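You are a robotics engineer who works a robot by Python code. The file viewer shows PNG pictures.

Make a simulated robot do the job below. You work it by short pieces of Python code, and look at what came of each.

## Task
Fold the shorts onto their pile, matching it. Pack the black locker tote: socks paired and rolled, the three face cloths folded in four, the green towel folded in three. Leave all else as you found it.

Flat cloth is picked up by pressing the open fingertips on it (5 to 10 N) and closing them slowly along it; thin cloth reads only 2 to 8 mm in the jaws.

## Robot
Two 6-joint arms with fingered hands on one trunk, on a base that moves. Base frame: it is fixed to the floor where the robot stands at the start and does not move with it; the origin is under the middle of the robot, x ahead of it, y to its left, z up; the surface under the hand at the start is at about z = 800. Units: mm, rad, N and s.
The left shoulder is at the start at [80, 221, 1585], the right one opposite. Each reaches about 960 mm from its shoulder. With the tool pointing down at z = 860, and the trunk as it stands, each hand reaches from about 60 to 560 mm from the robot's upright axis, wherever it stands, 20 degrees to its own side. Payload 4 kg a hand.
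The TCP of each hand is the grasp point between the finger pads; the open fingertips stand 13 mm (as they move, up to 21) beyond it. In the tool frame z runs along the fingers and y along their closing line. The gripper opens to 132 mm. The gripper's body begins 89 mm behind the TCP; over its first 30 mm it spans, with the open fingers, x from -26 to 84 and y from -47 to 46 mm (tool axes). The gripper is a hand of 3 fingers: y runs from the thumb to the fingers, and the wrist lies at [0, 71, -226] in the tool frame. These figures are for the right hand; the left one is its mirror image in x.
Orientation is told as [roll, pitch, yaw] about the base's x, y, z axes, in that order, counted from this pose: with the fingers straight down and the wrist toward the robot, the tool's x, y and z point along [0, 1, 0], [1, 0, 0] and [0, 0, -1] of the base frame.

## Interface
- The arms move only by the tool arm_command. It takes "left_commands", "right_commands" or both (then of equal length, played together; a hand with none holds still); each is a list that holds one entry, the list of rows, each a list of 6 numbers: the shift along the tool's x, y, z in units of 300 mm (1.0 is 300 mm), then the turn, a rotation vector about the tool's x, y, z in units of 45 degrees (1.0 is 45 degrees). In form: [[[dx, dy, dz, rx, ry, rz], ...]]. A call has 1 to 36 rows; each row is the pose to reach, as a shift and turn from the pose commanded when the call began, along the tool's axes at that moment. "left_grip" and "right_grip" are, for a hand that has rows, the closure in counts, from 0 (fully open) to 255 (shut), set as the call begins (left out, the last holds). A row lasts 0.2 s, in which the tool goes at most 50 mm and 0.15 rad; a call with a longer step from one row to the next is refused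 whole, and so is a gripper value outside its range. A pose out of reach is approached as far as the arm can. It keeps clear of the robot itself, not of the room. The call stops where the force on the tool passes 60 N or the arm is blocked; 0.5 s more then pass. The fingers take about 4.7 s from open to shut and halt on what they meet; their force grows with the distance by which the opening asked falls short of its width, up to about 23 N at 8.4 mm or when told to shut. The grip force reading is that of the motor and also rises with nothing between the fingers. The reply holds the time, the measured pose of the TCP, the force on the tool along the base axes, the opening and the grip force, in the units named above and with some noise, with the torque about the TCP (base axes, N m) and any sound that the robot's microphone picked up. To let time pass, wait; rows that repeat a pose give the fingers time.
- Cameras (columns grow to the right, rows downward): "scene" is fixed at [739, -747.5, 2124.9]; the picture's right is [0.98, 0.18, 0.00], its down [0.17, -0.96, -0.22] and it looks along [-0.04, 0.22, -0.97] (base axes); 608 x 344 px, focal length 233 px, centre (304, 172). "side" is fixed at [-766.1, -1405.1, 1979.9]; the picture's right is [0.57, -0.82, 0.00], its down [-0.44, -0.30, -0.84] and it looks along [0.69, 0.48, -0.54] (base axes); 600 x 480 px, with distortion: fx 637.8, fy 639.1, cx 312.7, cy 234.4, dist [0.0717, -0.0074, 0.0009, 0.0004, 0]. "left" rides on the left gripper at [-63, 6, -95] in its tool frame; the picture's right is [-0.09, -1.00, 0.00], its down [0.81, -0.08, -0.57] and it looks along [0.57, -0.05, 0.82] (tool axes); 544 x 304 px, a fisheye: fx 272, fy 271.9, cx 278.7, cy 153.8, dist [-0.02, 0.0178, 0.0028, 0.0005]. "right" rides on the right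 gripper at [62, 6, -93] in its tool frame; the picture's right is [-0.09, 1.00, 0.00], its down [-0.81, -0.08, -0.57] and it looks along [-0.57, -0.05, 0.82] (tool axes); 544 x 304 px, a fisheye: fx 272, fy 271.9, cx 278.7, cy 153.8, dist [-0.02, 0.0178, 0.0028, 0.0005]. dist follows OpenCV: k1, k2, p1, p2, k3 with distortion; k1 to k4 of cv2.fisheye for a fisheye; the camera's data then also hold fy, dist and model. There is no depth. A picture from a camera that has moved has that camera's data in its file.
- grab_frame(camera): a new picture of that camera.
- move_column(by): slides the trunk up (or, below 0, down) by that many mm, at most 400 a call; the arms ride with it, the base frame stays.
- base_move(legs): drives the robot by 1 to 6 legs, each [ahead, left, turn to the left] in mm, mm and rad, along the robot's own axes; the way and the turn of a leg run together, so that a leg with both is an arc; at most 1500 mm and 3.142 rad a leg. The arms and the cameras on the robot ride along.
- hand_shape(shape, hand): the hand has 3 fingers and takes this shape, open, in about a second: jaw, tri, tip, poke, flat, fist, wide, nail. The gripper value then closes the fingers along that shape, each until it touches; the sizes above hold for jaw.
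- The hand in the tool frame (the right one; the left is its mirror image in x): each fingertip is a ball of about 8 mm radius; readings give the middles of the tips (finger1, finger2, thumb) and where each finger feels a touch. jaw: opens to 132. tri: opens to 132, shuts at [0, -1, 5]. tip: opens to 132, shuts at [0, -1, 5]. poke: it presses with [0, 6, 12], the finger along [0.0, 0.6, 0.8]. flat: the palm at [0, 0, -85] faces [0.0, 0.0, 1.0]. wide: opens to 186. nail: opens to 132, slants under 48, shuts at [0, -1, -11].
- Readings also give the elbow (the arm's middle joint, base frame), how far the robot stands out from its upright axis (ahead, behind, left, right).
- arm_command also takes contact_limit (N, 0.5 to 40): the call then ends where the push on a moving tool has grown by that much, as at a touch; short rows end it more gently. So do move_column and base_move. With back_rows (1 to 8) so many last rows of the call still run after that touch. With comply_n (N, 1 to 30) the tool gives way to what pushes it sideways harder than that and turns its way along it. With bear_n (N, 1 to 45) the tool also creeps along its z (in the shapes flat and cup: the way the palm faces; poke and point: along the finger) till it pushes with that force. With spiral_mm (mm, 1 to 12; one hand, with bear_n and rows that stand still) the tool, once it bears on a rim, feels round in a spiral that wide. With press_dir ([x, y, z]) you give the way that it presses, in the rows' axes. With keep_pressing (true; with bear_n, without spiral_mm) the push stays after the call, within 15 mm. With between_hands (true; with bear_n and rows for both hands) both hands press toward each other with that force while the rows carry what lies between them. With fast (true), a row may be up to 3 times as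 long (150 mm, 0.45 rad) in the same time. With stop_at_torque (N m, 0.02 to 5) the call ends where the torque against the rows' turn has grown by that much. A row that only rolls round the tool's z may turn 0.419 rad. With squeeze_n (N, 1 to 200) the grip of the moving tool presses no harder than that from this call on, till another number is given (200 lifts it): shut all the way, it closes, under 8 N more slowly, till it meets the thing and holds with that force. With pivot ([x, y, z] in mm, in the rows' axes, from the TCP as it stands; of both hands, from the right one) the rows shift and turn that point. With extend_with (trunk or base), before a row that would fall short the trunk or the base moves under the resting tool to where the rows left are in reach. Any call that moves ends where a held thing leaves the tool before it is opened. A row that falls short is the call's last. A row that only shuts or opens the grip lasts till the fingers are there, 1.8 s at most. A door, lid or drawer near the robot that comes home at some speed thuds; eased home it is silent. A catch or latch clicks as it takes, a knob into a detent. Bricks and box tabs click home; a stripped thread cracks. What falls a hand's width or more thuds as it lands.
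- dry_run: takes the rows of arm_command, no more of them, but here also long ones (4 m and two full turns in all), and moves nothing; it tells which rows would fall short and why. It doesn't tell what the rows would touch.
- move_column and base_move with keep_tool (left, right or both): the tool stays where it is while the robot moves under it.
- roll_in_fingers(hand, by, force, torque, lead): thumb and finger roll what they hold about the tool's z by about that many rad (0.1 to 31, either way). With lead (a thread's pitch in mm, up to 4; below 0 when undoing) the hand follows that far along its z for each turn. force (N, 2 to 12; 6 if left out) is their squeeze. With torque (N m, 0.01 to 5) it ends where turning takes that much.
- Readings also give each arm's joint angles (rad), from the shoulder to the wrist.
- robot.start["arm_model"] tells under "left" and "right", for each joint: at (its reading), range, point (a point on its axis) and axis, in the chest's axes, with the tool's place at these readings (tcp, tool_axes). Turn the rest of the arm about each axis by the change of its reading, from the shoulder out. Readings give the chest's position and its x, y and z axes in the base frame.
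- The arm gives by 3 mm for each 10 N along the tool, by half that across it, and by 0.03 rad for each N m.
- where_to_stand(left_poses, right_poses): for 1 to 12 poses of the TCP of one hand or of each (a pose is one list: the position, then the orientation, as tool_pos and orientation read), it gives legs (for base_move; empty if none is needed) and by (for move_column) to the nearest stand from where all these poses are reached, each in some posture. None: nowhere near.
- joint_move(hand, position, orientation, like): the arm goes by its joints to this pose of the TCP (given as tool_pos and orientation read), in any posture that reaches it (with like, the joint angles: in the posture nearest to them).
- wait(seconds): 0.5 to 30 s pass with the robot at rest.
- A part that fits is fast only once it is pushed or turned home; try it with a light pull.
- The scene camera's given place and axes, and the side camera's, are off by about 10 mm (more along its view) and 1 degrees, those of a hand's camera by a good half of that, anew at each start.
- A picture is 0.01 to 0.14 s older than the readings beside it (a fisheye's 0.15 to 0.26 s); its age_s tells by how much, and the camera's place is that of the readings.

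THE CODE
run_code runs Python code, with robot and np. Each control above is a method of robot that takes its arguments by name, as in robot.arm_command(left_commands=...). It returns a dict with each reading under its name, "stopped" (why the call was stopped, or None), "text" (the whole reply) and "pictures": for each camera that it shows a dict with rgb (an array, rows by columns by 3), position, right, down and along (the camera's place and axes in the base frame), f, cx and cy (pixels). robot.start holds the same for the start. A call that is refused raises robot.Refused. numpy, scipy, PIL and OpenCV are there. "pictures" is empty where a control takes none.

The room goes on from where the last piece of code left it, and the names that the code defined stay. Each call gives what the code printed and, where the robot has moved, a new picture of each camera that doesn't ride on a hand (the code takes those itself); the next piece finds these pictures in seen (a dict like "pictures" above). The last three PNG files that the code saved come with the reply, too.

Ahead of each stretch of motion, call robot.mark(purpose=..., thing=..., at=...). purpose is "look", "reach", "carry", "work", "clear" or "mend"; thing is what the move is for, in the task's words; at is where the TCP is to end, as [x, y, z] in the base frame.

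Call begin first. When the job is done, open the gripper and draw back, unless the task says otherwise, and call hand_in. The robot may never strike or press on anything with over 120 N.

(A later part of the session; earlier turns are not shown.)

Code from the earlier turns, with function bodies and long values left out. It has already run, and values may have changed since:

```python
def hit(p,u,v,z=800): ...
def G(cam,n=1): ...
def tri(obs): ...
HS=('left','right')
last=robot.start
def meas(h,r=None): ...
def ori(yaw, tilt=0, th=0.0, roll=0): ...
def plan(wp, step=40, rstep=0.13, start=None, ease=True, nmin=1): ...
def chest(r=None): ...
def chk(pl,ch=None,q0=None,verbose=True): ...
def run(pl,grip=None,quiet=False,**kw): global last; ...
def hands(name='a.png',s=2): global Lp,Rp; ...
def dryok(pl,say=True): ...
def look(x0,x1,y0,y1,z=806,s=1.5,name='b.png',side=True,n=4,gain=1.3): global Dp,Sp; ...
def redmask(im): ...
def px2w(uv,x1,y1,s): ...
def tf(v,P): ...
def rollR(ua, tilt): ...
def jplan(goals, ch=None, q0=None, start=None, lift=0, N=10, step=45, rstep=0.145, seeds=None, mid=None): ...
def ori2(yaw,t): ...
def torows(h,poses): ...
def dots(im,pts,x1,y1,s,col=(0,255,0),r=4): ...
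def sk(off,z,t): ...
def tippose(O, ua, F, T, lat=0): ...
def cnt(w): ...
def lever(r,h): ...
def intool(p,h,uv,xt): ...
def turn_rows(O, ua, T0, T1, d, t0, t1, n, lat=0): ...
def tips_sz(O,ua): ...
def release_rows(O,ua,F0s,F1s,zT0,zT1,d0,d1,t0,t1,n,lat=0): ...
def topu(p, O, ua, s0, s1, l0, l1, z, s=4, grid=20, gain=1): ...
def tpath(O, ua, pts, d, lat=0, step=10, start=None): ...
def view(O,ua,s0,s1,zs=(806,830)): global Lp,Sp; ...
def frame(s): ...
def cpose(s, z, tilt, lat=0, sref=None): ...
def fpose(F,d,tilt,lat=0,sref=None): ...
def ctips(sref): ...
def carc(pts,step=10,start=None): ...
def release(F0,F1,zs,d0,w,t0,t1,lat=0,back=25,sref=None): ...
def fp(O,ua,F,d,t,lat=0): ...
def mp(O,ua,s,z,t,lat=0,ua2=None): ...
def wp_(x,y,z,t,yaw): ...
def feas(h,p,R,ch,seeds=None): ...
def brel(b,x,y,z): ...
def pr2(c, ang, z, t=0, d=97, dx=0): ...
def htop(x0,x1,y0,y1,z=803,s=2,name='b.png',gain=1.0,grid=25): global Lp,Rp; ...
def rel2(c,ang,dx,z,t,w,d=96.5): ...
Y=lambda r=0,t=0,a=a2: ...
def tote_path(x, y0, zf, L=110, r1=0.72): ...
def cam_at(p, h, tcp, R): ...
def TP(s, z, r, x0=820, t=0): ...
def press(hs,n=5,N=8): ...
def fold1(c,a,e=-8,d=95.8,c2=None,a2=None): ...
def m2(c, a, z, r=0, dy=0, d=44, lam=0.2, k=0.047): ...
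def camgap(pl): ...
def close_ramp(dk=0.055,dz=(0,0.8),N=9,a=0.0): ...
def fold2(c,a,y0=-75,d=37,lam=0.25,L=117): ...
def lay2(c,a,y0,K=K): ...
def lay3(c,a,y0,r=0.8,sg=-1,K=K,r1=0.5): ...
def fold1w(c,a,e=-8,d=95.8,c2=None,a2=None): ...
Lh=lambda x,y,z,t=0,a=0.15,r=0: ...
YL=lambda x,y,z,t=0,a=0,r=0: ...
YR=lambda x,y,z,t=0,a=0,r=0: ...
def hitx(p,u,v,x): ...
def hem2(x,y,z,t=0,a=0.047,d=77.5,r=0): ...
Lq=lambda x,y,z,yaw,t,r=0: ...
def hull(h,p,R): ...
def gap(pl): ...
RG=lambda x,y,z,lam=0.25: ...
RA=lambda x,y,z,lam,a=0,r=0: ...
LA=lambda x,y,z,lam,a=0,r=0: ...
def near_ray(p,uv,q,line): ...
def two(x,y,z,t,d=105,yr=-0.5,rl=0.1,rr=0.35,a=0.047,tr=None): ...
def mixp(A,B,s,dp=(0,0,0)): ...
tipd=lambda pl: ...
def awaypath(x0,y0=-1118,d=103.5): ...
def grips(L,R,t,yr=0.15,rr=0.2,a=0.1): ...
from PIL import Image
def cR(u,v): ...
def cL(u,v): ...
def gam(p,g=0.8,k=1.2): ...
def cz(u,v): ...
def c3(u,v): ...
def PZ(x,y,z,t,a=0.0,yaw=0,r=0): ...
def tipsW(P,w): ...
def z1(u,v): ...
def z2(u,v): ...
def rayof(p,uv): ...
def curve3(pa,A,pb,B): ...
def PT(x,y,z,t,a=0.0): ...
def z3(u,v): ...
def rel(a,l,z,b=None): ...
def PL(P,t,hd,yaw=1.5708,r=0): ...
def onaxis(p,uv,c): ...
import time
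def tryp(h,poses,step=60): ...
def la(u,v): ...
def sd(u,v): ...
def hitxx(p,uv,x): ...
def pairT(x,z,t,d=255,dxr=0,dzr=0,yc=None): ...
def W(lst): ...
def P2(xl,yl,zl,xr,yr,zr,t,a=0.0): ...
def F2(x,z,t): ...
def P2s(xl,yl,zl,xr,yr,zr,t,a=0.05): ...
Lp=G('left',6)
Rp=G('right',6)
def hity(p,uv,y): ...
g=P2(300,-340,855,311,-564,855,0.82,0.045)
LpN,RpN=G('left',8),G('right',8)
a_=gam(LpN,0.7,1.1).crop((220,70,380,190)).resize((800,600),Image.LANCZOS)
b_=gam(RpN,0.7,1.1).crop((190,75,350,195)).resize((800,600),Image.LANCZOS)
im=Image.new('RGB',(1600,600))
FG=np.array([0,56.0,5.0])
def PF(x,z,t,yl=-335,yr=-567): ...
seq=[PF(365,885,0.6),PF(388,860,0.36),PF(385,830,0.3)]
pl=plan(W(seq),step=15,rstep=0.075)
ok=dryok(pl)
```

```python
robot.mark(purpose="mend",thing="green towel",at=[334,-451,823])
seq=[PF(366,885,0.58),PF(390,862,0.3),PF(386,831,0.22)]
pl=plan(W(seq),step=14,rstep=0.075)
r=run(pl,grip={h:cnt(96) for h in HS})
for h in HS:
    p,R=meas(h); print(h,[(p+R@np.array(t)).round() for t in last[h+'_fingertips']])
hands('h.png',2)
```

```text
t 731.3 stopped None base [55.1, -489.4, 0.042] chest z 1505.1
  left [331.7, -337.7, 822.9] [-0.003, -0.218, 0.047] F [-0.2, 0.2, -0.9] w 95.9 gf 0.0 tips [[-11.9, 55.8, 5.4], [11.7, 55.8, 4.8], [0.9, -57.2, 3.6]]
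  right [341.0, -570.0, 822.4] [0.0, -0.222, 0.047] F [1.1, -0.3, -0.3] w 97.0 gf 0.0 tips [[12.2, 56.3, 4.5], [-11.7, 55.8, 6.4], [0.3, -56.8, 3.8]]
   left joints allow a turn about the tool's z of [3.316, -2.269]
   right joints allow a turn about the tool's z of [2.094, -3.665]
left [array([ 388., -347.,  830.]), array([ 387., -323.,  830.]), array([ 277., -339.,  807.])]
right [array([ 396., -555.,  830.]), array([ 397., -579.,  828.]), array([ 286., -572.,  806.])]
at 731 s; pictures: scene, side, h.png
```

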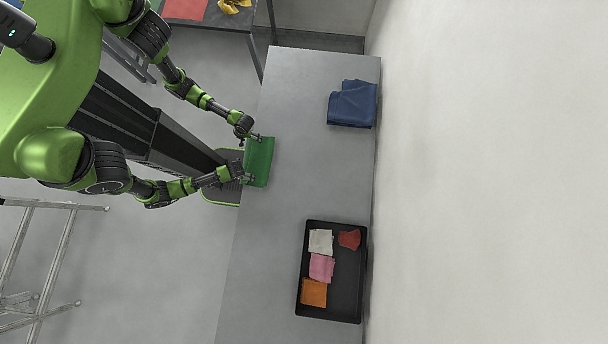

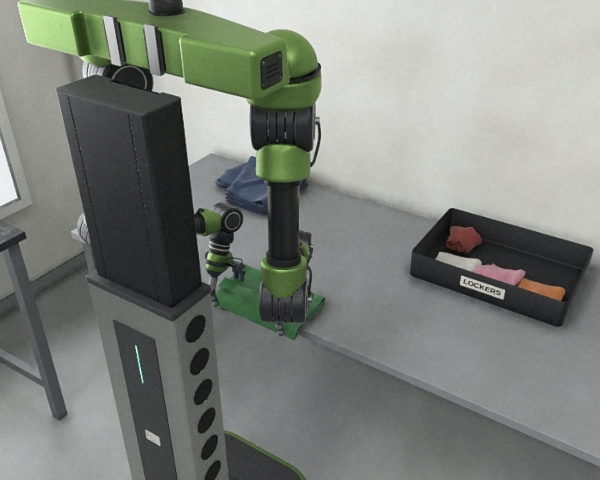

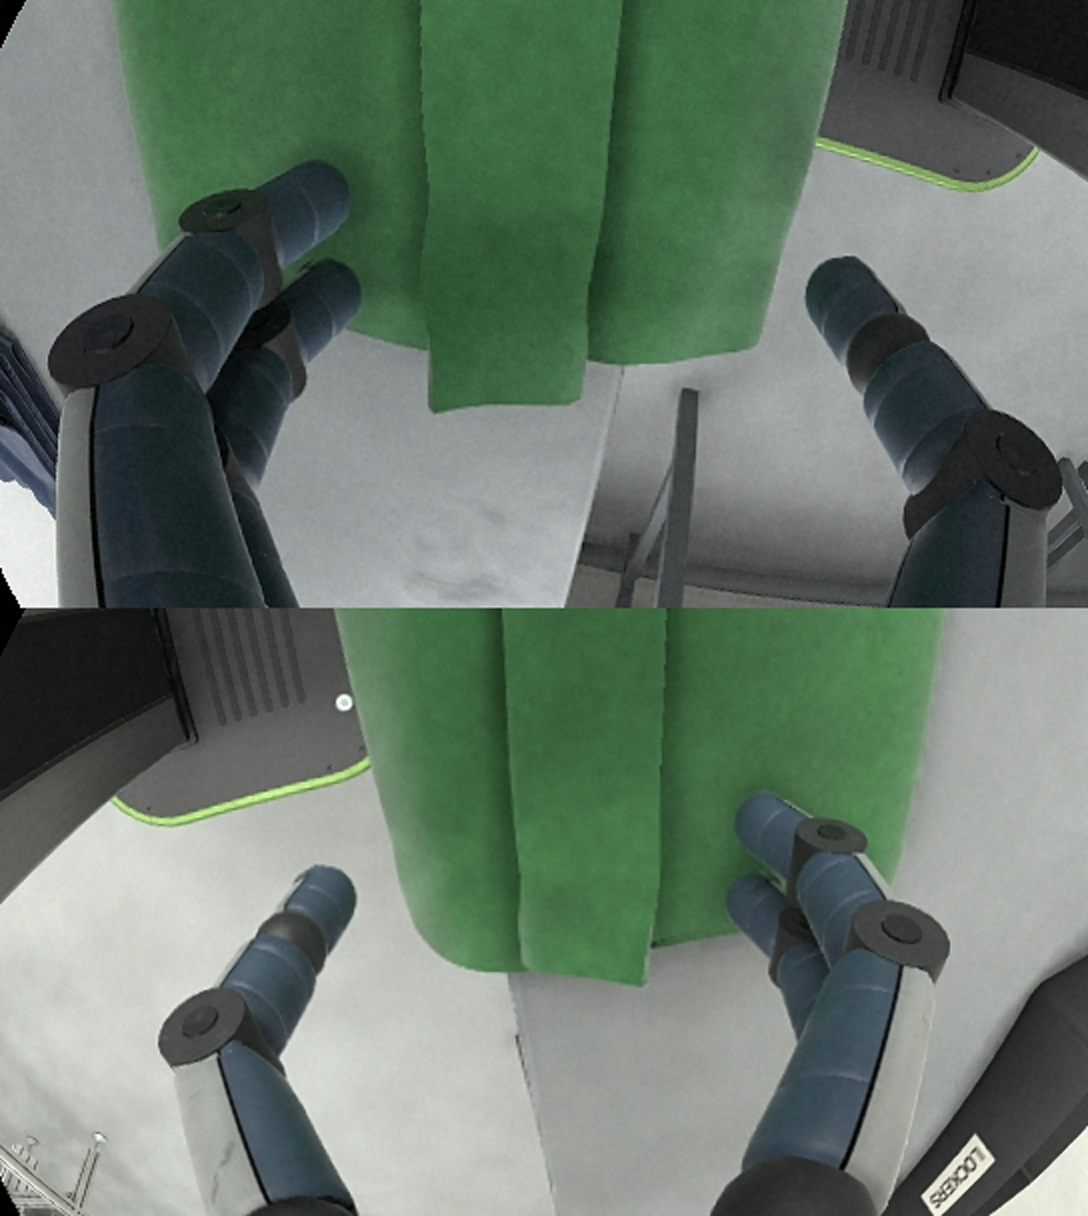

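```python
def h2(u,v): return (u/2,v/2)
def h2r(u,v): return (u/2,(v-608)/2)
print('L corner',tri([(LpN,h2(481,267)),(Lp,h2(434,412))]).round(),'crease',tri([(LpN,h2(587,301)),(Lp,h2(579,400))]).round())
for e,P in curve3(Lp,[h2(*q) for q in [(427,330),(422,275),(429,200),(423,100),(420,10)]],LpN,[h2(*q) for q in [(481,267),(487,225),(495,175),(508,140),(515,90),(518,5)]]): print('L hem',round(e,1),P.round())
for e,P in curve3(Lp,[h2(*q) for q in [(588,300),(603,200),(613,100),(621,10)]],LpN,[h2(*q) for q in [(587,301),(595,250),(597,195),(610,150),(622,70),(630,5)]]): print('L crease',round(e,1),P.round())
print('R corner',tri([(RpN,h2r(612,888)),(Rp,h2r(642,985))]).round(),'crease',tri([(RpN,h2r(516,911)),(Rp,h2r(525,970))]).round())
for e,P in curve3(Rp,[h2r(*q) for q in [(655,920),(660,850),(661,760),(665,650)]],RpN,[h2r(*q) for q in [(612,888),(609,830),(604,780),(596,700),(589,612)]]): print('R hem',round(e,1),P.round())
for e,P in curve3(Rp,[h2r(*q) for q in [(519,900),(514,800),(507,700),(502,620)]],RpN,[h2r(*q) for q in [(516,911),(513,880),(517,840),(508,790),(498,700),(489,612)]]): print('R crease',round(e,1),P.round())
```

```text
L corner [ 358. -305.  838.] crease [ 329. -303.  820.]
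L hem 0.1 [ 361. -323.  833.]
L hem 0.1 [ 364. -333.  829.]
L hem 0.1 [ 364. -347.  825.]
L hem 0.0 [ 367. -366.  823.]
L hem 0.9 [ 369. -382.  823.]
L crease 0.1 [ 332. -330.  819.]
L crease 0.2 [ 333. -351.  817.]
L crease 0.0 [ 334. -370.  816.]
L crease 0.1 [ 336. -386.  815.]
R corner [ 364. -593.  836.] crease [ 337. -598.  817.]
R hem 0.1 [ 367. -576.  833.]
R hem 0.1 [ 368. -559.  830.]
R hem 0.2 [ 368. -538.  829.]
R hem 0.1 [ 370. -515.  826.]
R crease 0.0 [ 337. -573.  820.]
R crease 0.1 [ 338. -548.  818.]
R crease 0.2 [ 338. -525.  817.]
R crease 0.0 [ 338. -508.  816.]
at 731 s; pictures: none, as the robot has not moved
```

```python
def PF(x,z,t,yl=-329,yr=-569,dr=6):
    R=ori(0,t,0.045); return {'left':(np.array([x,yl,z])-R@FG,R),'right':(np.array([x+dr,yr,z])-R@FG,R)}
pts=[(379,825,0.22),(369,823.5,0.22),(361,825,0.23),(355,833,0.25),(346,842,0.28),(332,847,0.32),(314,847,0.38),(298,843,0.45)]
rows=[PF(*q) for q in pts]
pl=W(rows); chk(pl); ok=dryok(pl); print(ok)
if ok:
    robot.mark(purpose="mend",thing="green towel",at=[248,-451,823])
    r=run(pl)
    time.sleep(0.5)
    hands('h.png',2)
```

```text
left n 8 maxerr [0.02 0.  ] bad [] margins [1.15 0.47 0.59 2.69 0.14 2.32] maxdq 0.15 wrist xmax 343.0 elbow zmin 1142.0 min|q5| 1.48
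right n 8 maxerr [0.02 0.  ] bad [] margins [0.85 0.57 0.63 2.6  0.16 2.02] maxdq 0.16 wrist xmax 349.0 elbow zmin 1139.0 min|q5| 1.48
arms apart min 240 at 7
True
t 733.5 stopped None base [55.1, -489.4, 0.042] chest z 1505.1
  left [247.4, -331.3, 822.4] [0.002, -0.447, 0.045] F [0.1, -0.3, -1.9] w 96.0 gf 0.0 tips [[-11.9, 55.8, 5.4], [11.7, 55.8, 4.8], [0.9, -57.2, 3.6]]
  right [252.9, -572.3, 822.9] [0.0, -0.447, 0.044] F [0.9, -0.6, -1.5] w 97.0 gf 0.1 tips [[12.2, 56.3, 4.5], [-11.7, 55.8, 6.4], [0.3, -56.8, 3.8]]
   left joints allow a turn about the tool's z of [2.443, -1.745]
   right joints allow a turn about the tool's z of [1.222, -2.793]
at 734 s; pictures: scene, side, h.png
```

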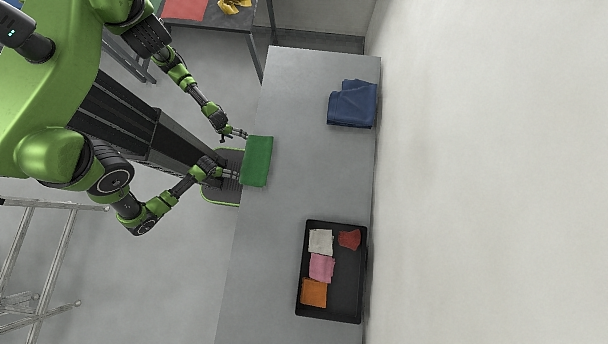

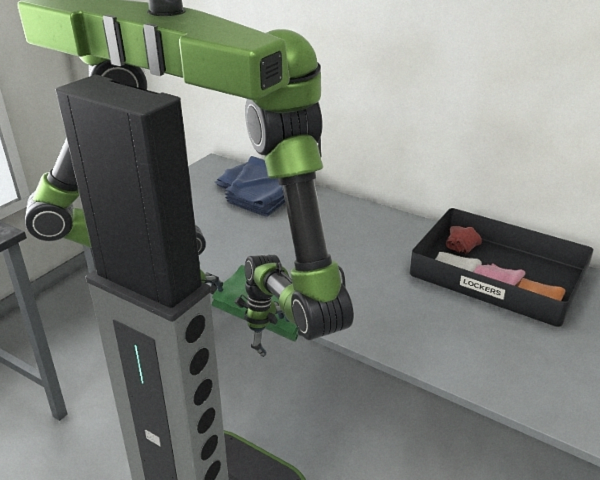

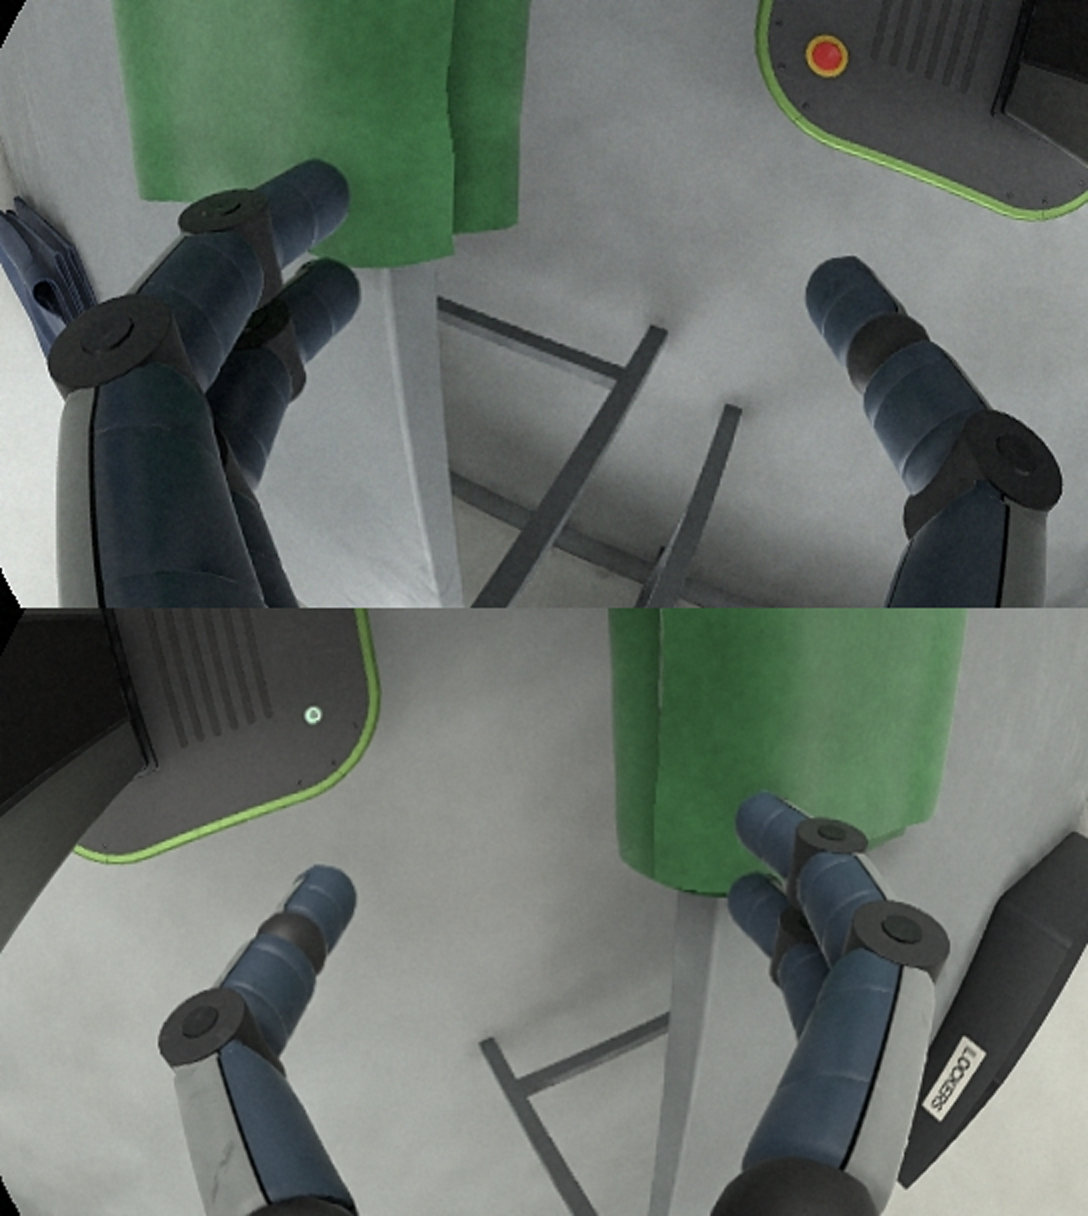

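```python
LpO,RpO=Lp,Rp
Lp=G('left',8); Rp=G('right',8); Dp=G('side',8)
for nm,uv in [('B corner',(453,256)),('fold1 end',(517,226)),('fold2 end',(140,197)),('table top edge',(390,270)),('table bottom edge',(437,272))]:
    print('L',nm,[hity(Lp,h2(*uv),y).round() for y in (-296,-301,-306,-311)])
for nm,uv in [('B corner',(655,876)),('fold1 end',(620,857)),('fold2 end',(933,818)),('table top edge',(716,898)),('table bottom edge',(680,895))]:
    print('R',nm,[hity(Rp,h2r(*uv),y).round() for y in (-588,-594,-600,-606)])
print('edge',[hit(Lp,*h2(*q),z=801).round() for q in ((390,275),(430,590))],[hit(Rp,*h2r(*q),z=801).round() for q in ((716,900),(675,1210))])
gam(Dp,0.7,1.2).crop((195,245,335,365)).resize((1120,960),Image.LANCZOS).save('b.png')
look(230,520,-650,-250,z=815,s=3,side=False,n=10,name='a.png')
```

```text
L B corner [array([ 304., -296.,  785.]), array([ 300., -301.,  792.]), array([ 295., -306.,  799.]), array([ 290., -311.,  805.])]
L fold1 end [array([ 298., -296.,  755.]), array([ 294., -301.,  764.]), array([ 289., -306.,  772.]), array([ 285., -311.,  780.])]
L fold2 end [array([ 444., -296.,  825.]), array([ 432., -301.,  830.]), array([ 420., -306.,  834.]), array([ 407., -311.,  839.])]
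L table top edge [array([ 315., -296.,  803.]), array([ 310., -301.,  809.]), array([ 305., -306.,  814.]), array([ 300., -311.,  820.])]
L table bottom edge [array([ 303., -296.,  796.]), array([ 298., -301.,  802.]), array([ 294., -306.,  808.]), array([ 289., -311.,  814.])]
R B corner [array([ 298., -588.,  808.]), array([ 304., -594.,  800.]), array([ 310., -600.,  791.]), array([ 316., -606.,  783.])]
R fold1 end [array([ 295., -588.,  793.]), array([ 301., -594.,  783.]), array([ 307., -600.,  773.]), array([ 313., -606.,  763.])]
R fold2 end [array([ 443., -588.,  825.]), array([ 460., -594.,  818.]), array([ 477., -600.,  810.]), array([ 494., -606.,  803.])]
R table top edge [array([ 306., -588.,  827.]), array([ 313., -594.,  820.]), array([ 320., -600.,  813.]), array([ 327., -606.,  806.])]
R table bottom edge [array([ 298., -588.,  821.]), array([ 304., -594.,  813.]), array([ 310., -600.,  806.]), array([ 316., -606.,  798.])]
edge [array([ 317., -292.,  801.]), array([313., -63., 801.])] [array([ 331., -611.,  801.]), array([ 349., -884.,  801.])]
at 734 s; pictures: b.png, a.png
```

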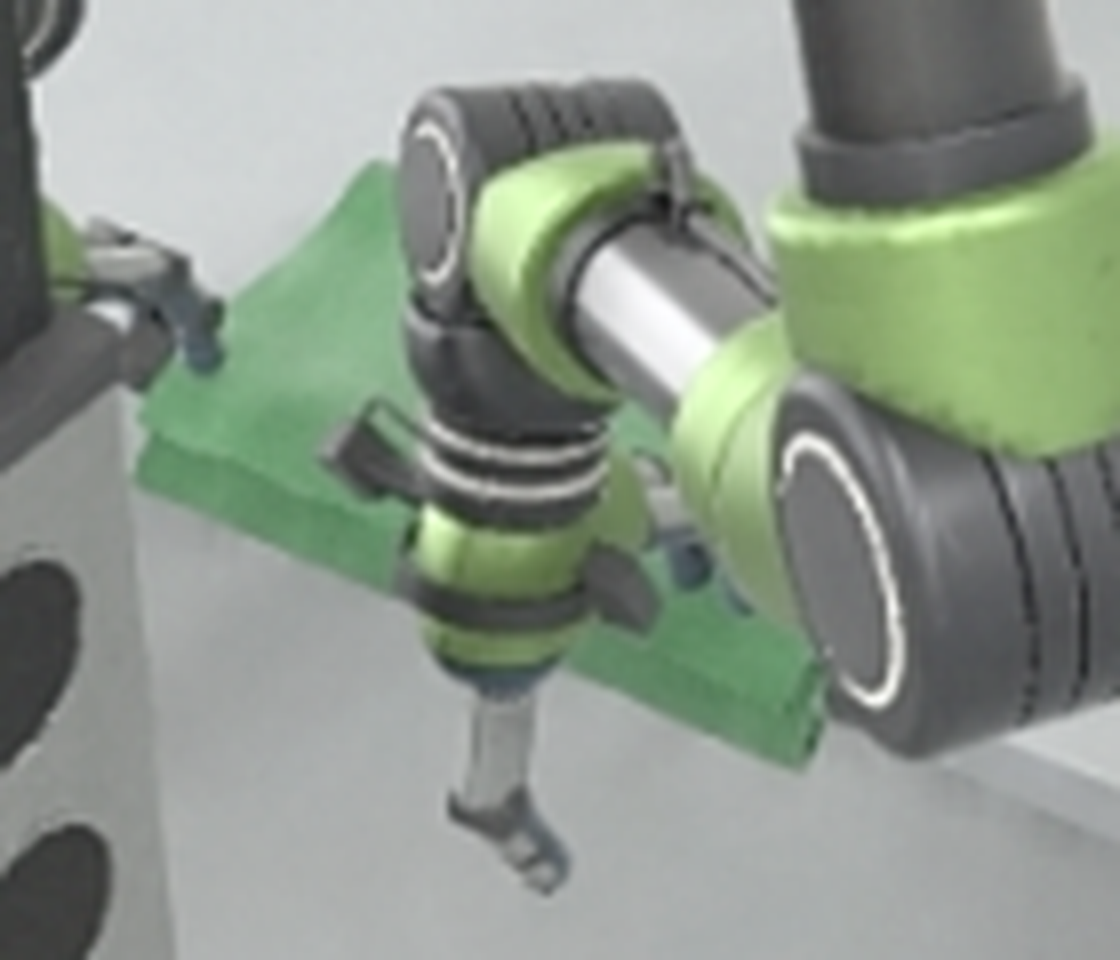

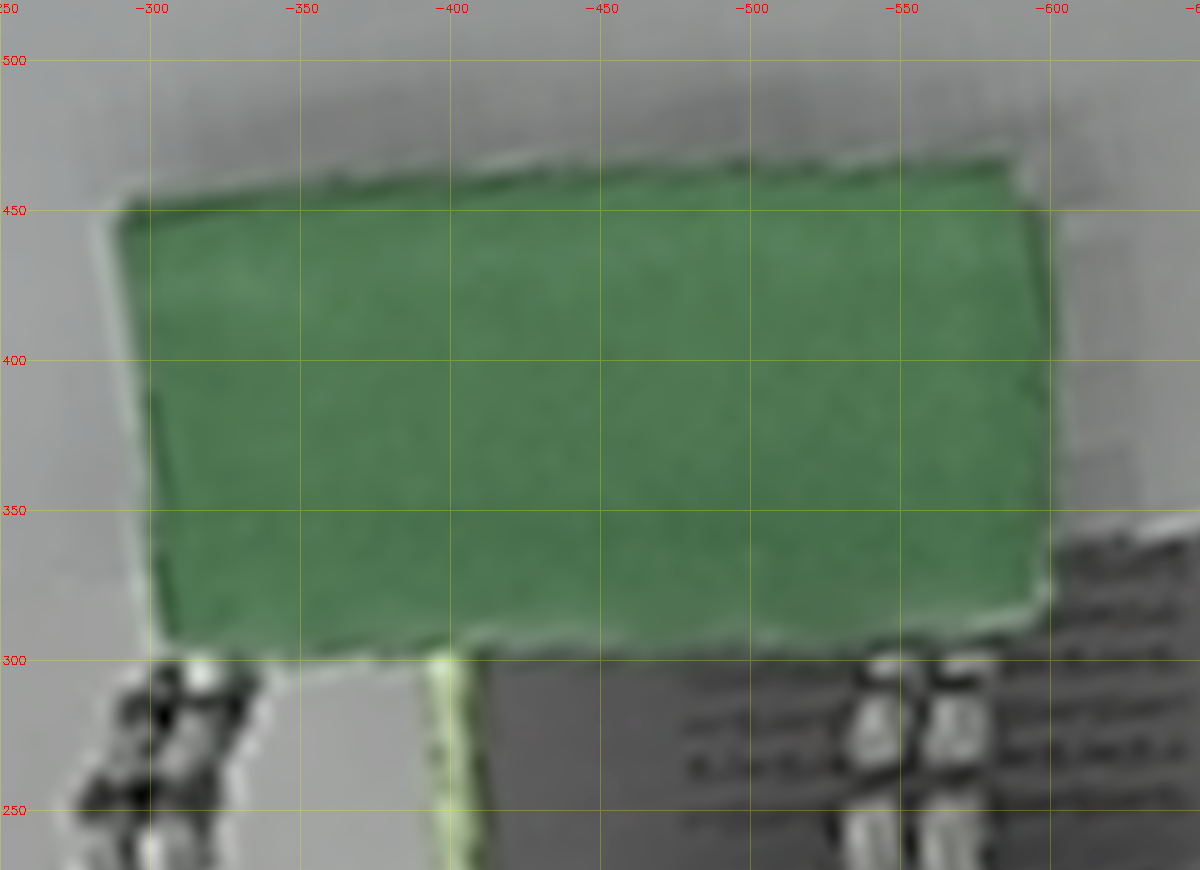

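```python
def PTw(x,z,t,w,yl=-342,yr=-548,dr=9):
    R=ori(0,t,0.047); o=R@np.array([0,-(w/2+9),3.8]); return {'left':(np.array([x,yl,z])-o,R),'right':(np.array([x+dr,yr,z])-o,R)}
seqA=[PTw(235,755,0.75,90,-336,-560),PTw(282,741,0.95,90),PTw(324,742,1.0,90)]
plA=plan(W(seqA),step=22,rstep=0.11)
chk(plA); print(dryok(plA),gap(plA).min())
for P in plA['left']: print(P[0].round(),[q[[0,2]].tolist() for q in tipsW(P,90)[1:]])
```

```text
left n 8 maxerr [0.03 0.  ] bad [] margins [0.74 0.47 0.63 2.56 0.6  1.77] maxdq 0.15 wrist xmax 203.0 elbow zmin 1168.0 min|q5| 0.9
right n 8 maxerr [0.02 0.  ] bad [] margins [0.56 0.58 0.67 2.55 0.59 1.61] maxdq 0.11 wrist xmax 210.0 elbow zmin 1151.0 min|q5| 1.02
arms apart min 206 at 6
True 38.0
[ 249. -332.  817.] [[298.0, 838.0], [205.0, 788.0]]
[ 257. -332.  805.] [[304.0, 831.0], [216.0, 772.0]]
[ 267. -334.  797.] [[311.0, 827.0], [229.0, 760.0]]
[ 281. -336.  792.] [[322.0, 826.0], [247.0, 751.0]]
[ 300. -340.  788.] [[337.0, 826.0], [270.0, 744.0]]
[ 320. -341.  787.] [[355.0, 828.0], [293.0, 741.0]]
[ 340. -341.  788.] [[374.0, 830.0], [314.0, 742.0]]
[ 350. -341.  789.] [[383.0, 831.0], [325.0, 743.0]]
at 734 s; pictures: scene, side
```

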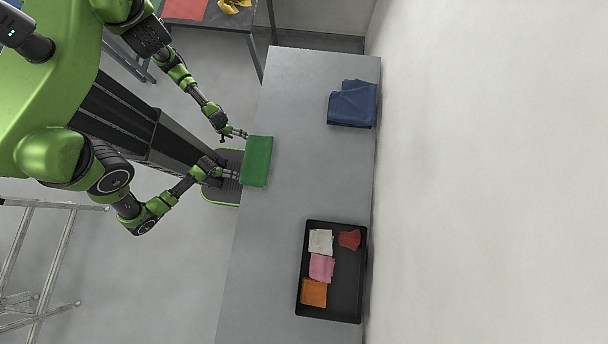

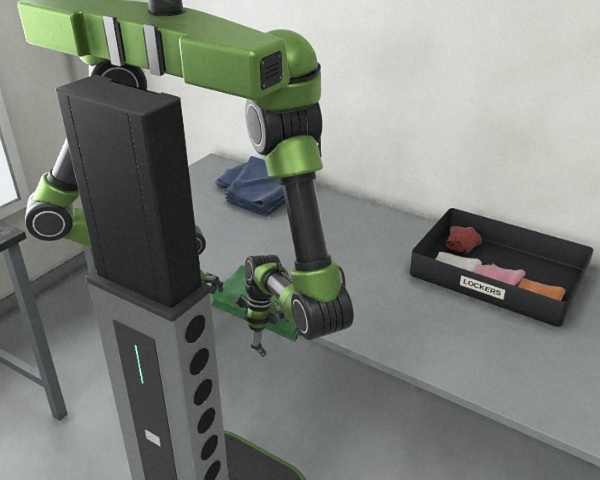

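```python
seqA=[PTw(235,755,0.75,96,-336,-560),PTw(280,741,0.97,96),PTw(318,742,1.0,96)]
plA=plan(W(seqA),step=20,rstep=0.11)
robot.mark(purpose="reach",thing="green towel",at=[312,-445,812])
r=run(plA)
for h in HS:
    p,R=meas(h); print(h,[(p+R@np.array(t)).round() for t in last[h+'_fingertips']])
LpO,RpO=Lp,Rp
hands('h.png',2)
```

```text
t 735.8 stopped None base [55.1, -489.4, 0.042] chest z 1505.1
  left [346.9, -340.7, 790.7] [0.0, -0.998, 0.044] F [-1.0, -1.3, -3.4] w 96.0 gf 0.0 tips [[-11.9, 55.8, 5.4], [11.7, 55.8, 4.8], [0.9, -57.2, 3.6]]
  right [356.1, -547.5, 790.7] [0.005, -0.998, 0.042] F [-0.7, -0.6, -3.0] w 97.0 gf 0.1 tips [[12.2, 56.3, 4.5], [-11.7, 55.8, 6.4], [0.3, -56.8, 3.8]]
   left joints allow a turn about the tool's z of [4.363, -0.873]
   right joints allow a turn about the tool's z of [0.873, -4.887]
left [array([ 382., -351.,  835.]), array([ 381., -328.,  835.]), array([ 319., -341.,  741.])]
right [array([ 390., -534.,  836.]), array([ 392., -558.,  834.]), array([ 329., -548.,  741.])]
at 736 s; pictures: scene, side, h.png
```

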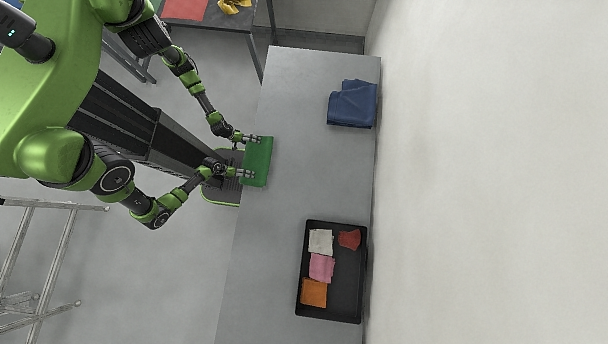

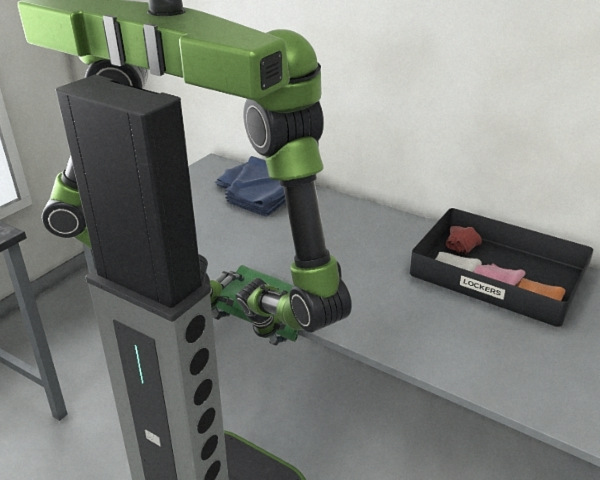

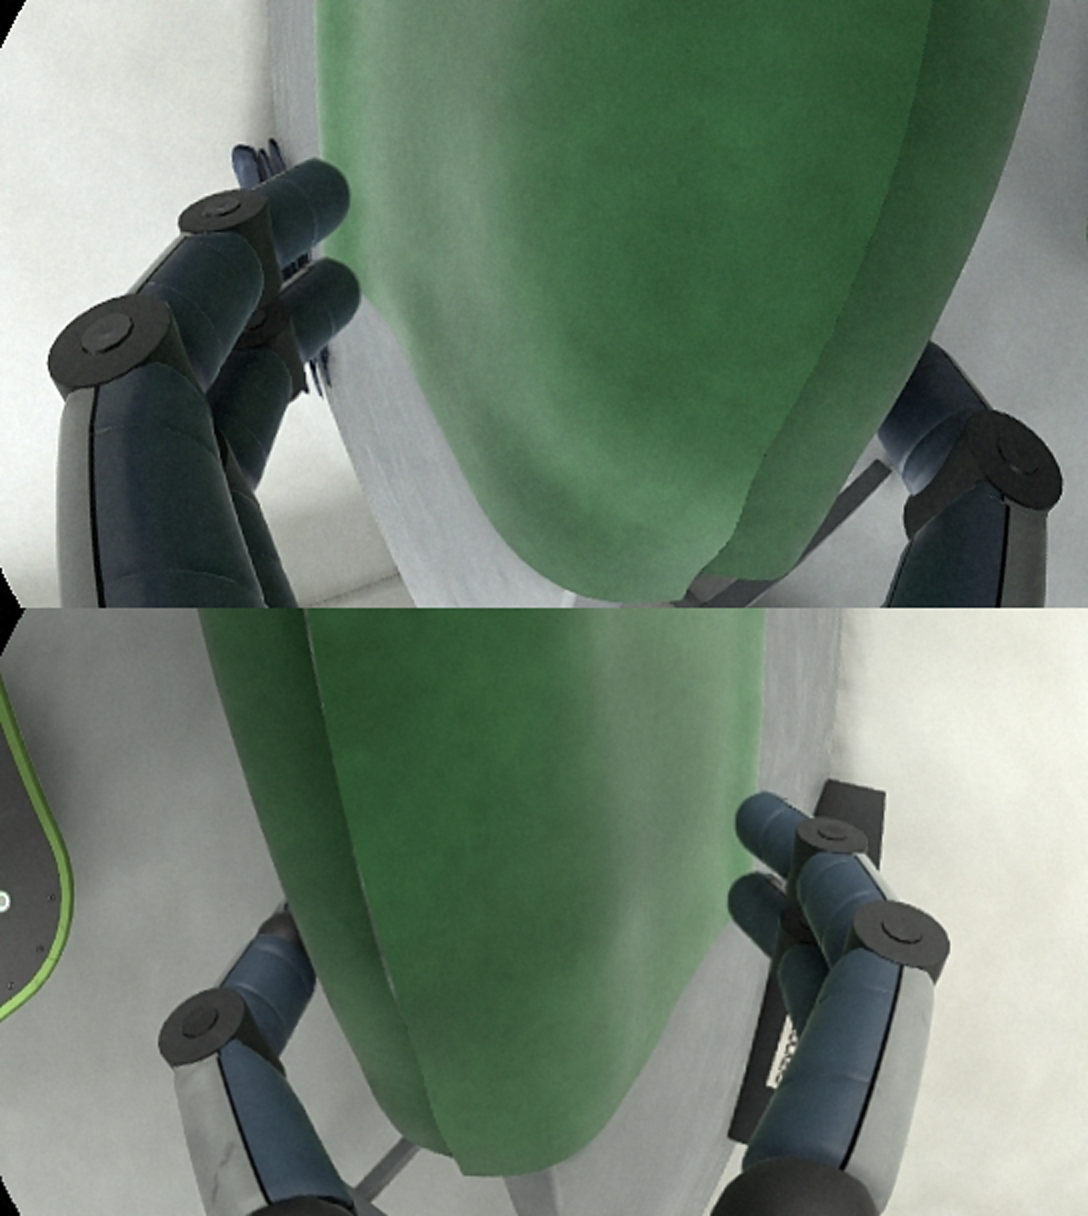

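```python
pts=[(321,749),(318,757),(312,766),(307,776),(305,787),(305,796),(306,799)]
rows=[PTw(x,z,1.0,96,dr=10) for x,z in pts]
pl=W(rows); ok=dryok(pl); print(ok)
if ok:
    r=run(pl)
    for h in HS:
        p,R=meas(h); print(h,[(p+R@np.array(t)).round() for t in last[h+'_fingertips']])
    hands('h.png',2)
```

```text
True
t 737.6 stopped None base [55.1, -489.4, 0.042] chest z 1505.1
  left [334.5, -341.0, 847.8] [0.0, -0.997, 0.045] F [-0.7, -1.5, -3.9] w 96.0 gf 0.1 tips [[-11.9, 55.8, 5.4], [11.7, 55.8, 4.8], [0.9, -57.2, 3.6]]
  right [344.9, -546.8, 847.5] [0.005, -0.997, 0.042] F [-0.6, -1.2, -3.0] w 97.1 gf 0.1 tips [[12.2, 56.3, 4.5], [-11.7, 55.8, 6.4], [0.3, -56.8, 3.8]]
   left joints allow a turn about the tool's z of [3.316, -1.047]
   right joints allow a turn about the tool's z of [1.047, -4.712]
left [array([ 370., -351.,  892.]), array([ 368., -328.,  892.]), array([ 306., -341.,  798.])]
right [array([ 379., -533.,  892.]), array([ 381., -557.,  891.]), array([ 317., -548.,  798.])]
at 738 s; pictures: scene, side, h.png
```

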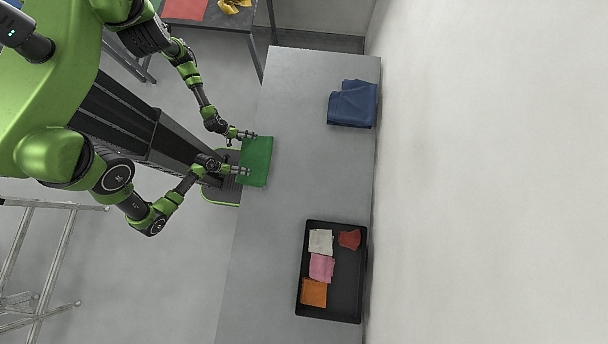

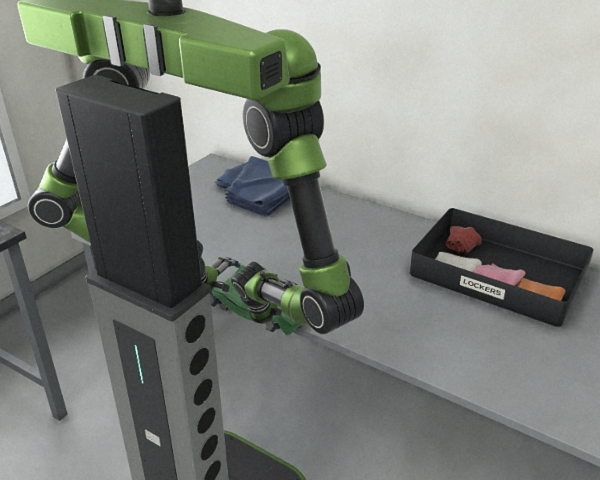

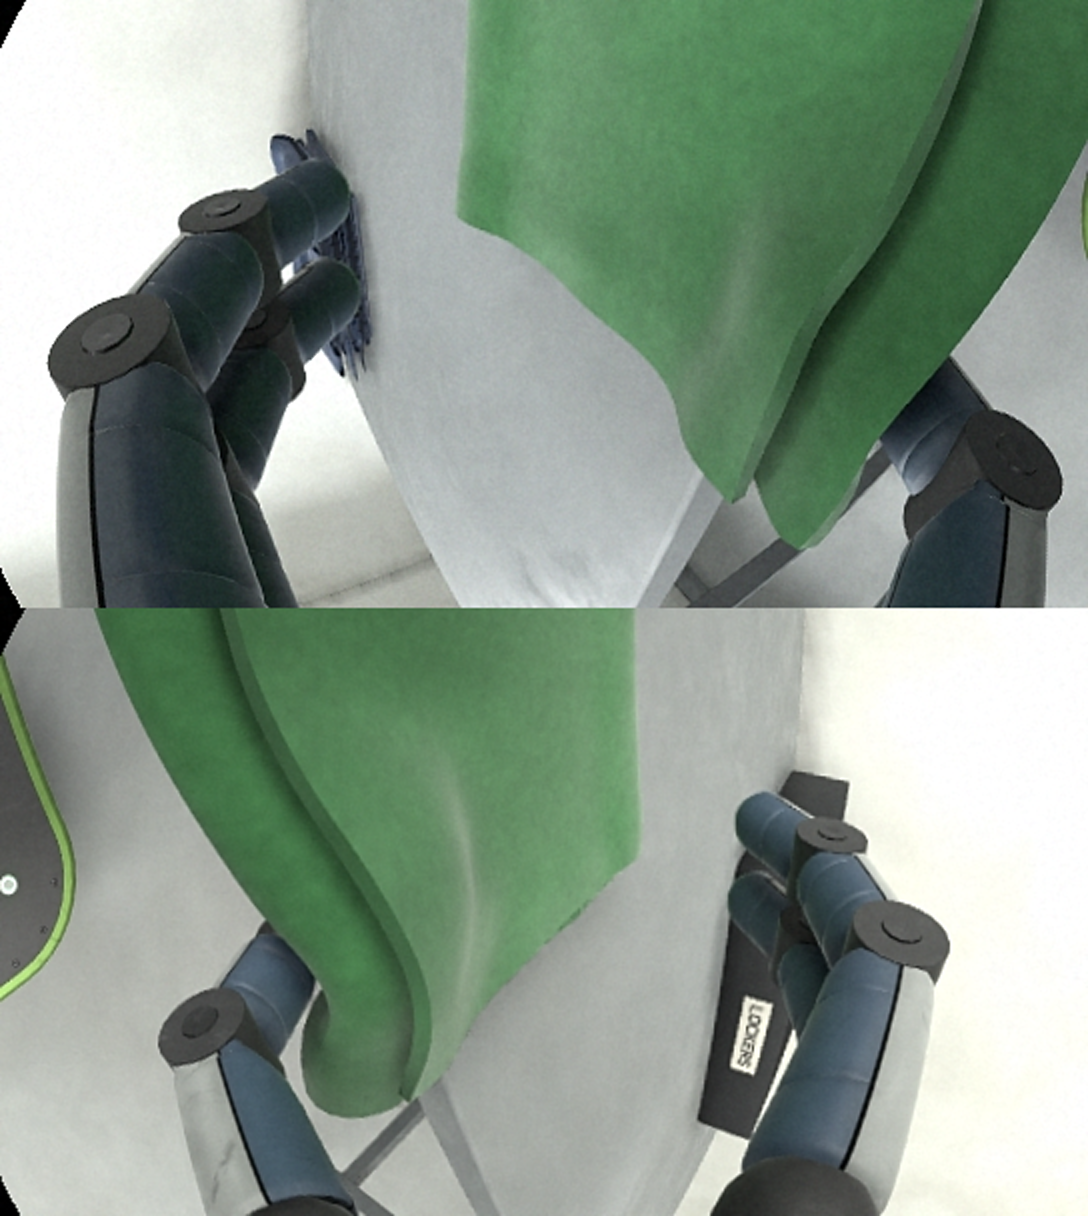

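```python
rows=[PTw(306,799+min(i,10)*0.15,1.0,max(96-5.6*(i+1),8),dr=10) for i in range(18)]
pl=W(rows); ok=dryok(pl); print(ok)
if ok:
    r=run(pl,grip={h:255 for h in HS})
    for h in HS:
        p,R=meas(h); print(h,[(p+R@np.array(t)).round() for t in last[h+'_fingertips']])
    hands('h.png',2)
```

```text
True
t 741.8 stopped None base [55.1, -489.4, 0.042] chest z 1505.2
  left [311.8, -342.7, 813.3] [-0.002, -1.002, 0.047] F [0.9, -1.1, 1.4] w 0.2 gf 22.8 tips [[-11.7, 11.8, 6.0], [12.4, 11.7, 6.7], [0.5, -9.8, 5.5]]
  right [322.0, -547.8, 812.9] [0.005, -1.0, 0.042] F [1.3, -1.7, -0.3] w 0.0 gf 23.1 tips [[10.9, 11.2, 5.8], [-11.8, 10.9, 6.4], [0.2, -10.0, 4.4]]
   left_mean force [0.36, -1.08, -0.26]
   right_mean force [0.61, -1.64, -1.08]
   left joints allow a turn about the tool's z of [1.745, -0.873]
   right joints allow a turn about the tool's z of [0.873, -1.745]
left [array([ 324., -354.,  820.]), array([ 323., -330.,  820.]), array([ 311., -342.,  802.])]
right [array([ 332., -536.,  819.]), array([ 334., -559.,  819.]), array([ 320., -548.,  802.])]
at 742 s; pictures: scene, side, h.png
```

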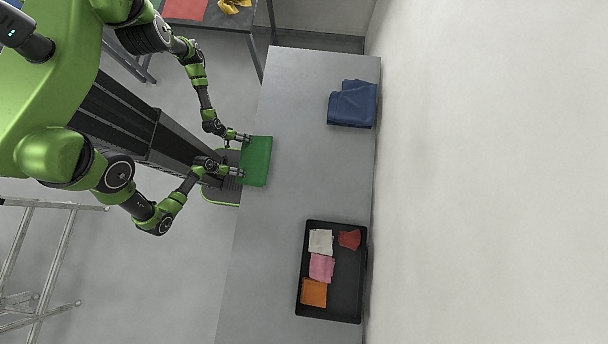

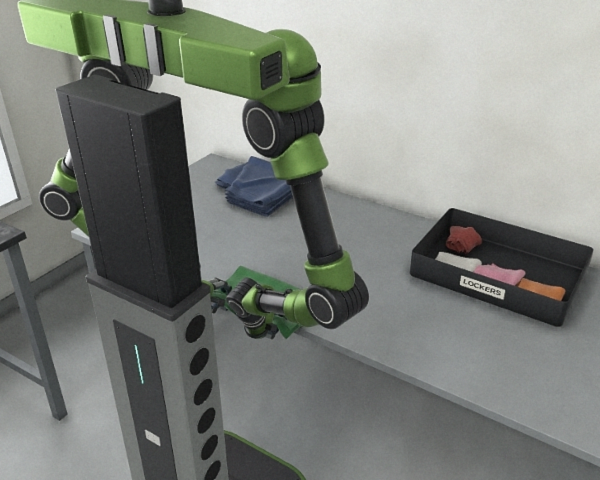

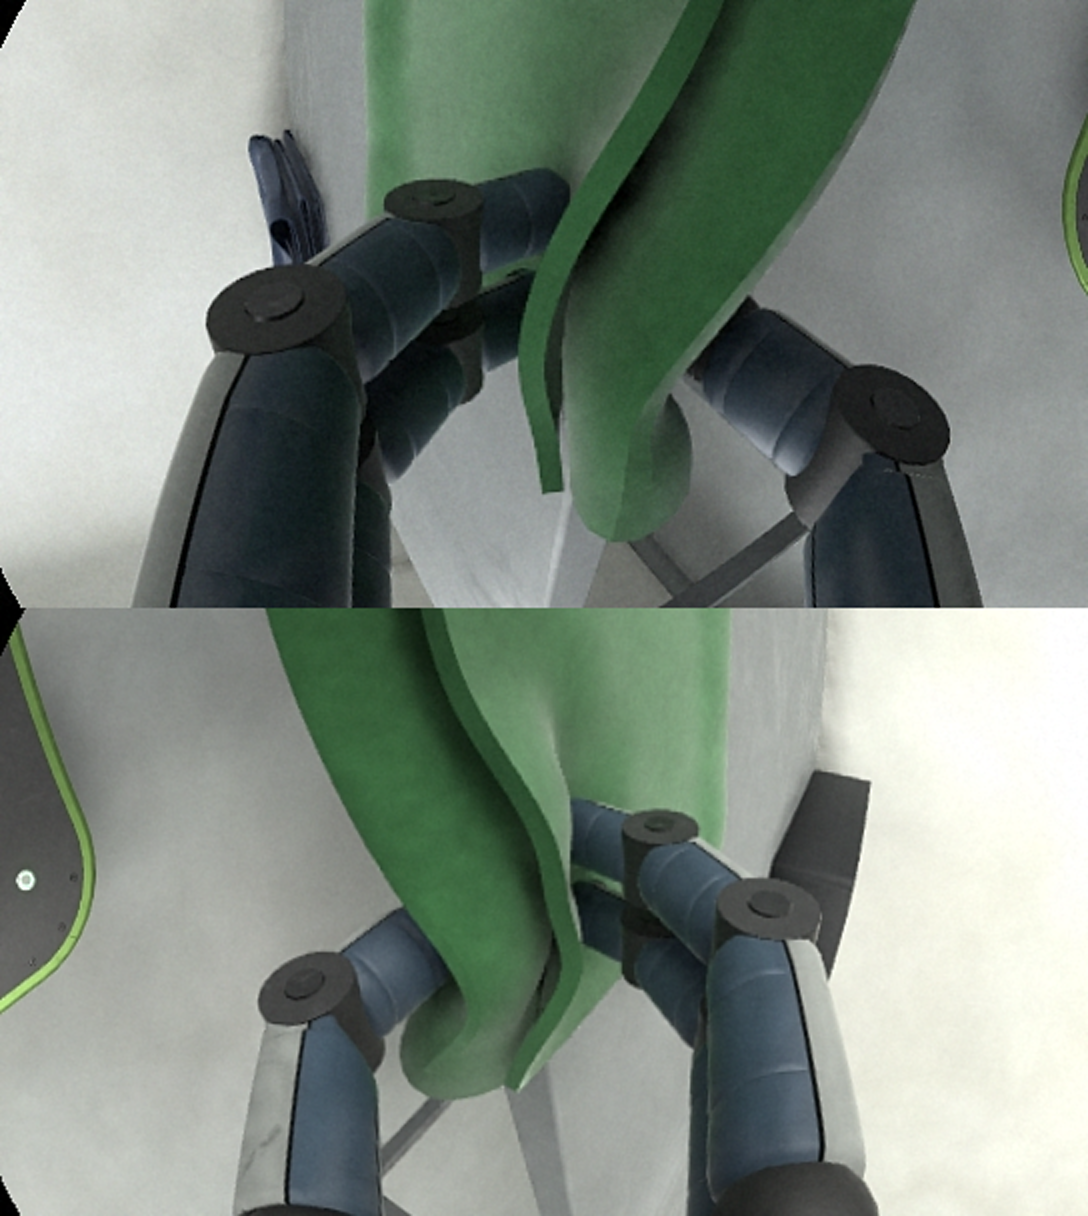

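```python
def Q2(x,z,t,b=None):
    dy=(x-312)*0.045; return P2(x,-342.5+dy,z,x+10,-548+dy,z,t,0.047)
seq=[Q2(318,840,1.0),Q2(350,905,1.02),Q2(420,985,1.08),Q2(520,1040,1.14),Q2(625,1062,1.18)]
pl=plan(W(seq),step=28,rstep=0.1)
chk(pl); ok=dryok(pl); print(ok)
if ok:
    robot.mark(purpose="carry",thing="green towel",at=[860,-1005,1062])
    r=run(pl)
    hands('h.png',2)
    Dp=G('side',2); gam(Dp,0.7,1.2).crop((240,140,380,290)).resize((980,1050),Image.LANCZOS).save('a.png')
```

```text
left n 17 maxerr [0.01 0.  ] bad [] margins [0.67 0.45 0.31 2.54 0.54 1.65] maxdq 0.11 wrist xmax 444.0 elbow zmin 1129.0 min|q5| 1.05
right n 17 maxerr [0. 0.] bad [] margins [0.53 0.58 0.37 2.54 0.5  1.55] maxdq 0.09 wrist xmax 454.0 elbow zmin 1129.0 min|q5| 1.16
arms apart min 206 at 1
True
t 746.6 stopped None base [55.1, -489.4, 0.042] chest z 1505.1
  left [627.0, -329.0, 1060.6] [0.005, -1.176, 0.038] F [-1.1, -2.0, -4.0] w 0.4 gf 23.2 tips [[-11.7, 11.8, 6.0], [12.5, 12.2, 7.1], [0.4, -8.7, 4.1]]
  right [636.9, -534.4, 1061.1] [-0.003, -1.178, 0.047] F [-0.9, -1.3, -2.7] w 0.0 gf 22.9 tips [[10.9, 11.2, 5.8], [-11.8, 10.9, 6.4], [0.0, -9.3, 4.2]]
   left joints allow a turn about the tool's z of [3.316, -2.443]
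   right joints allow a turn about the tool's z of [2.094, -3.665]
at 747 s; pictures: scene, side, h.png, a.png
```

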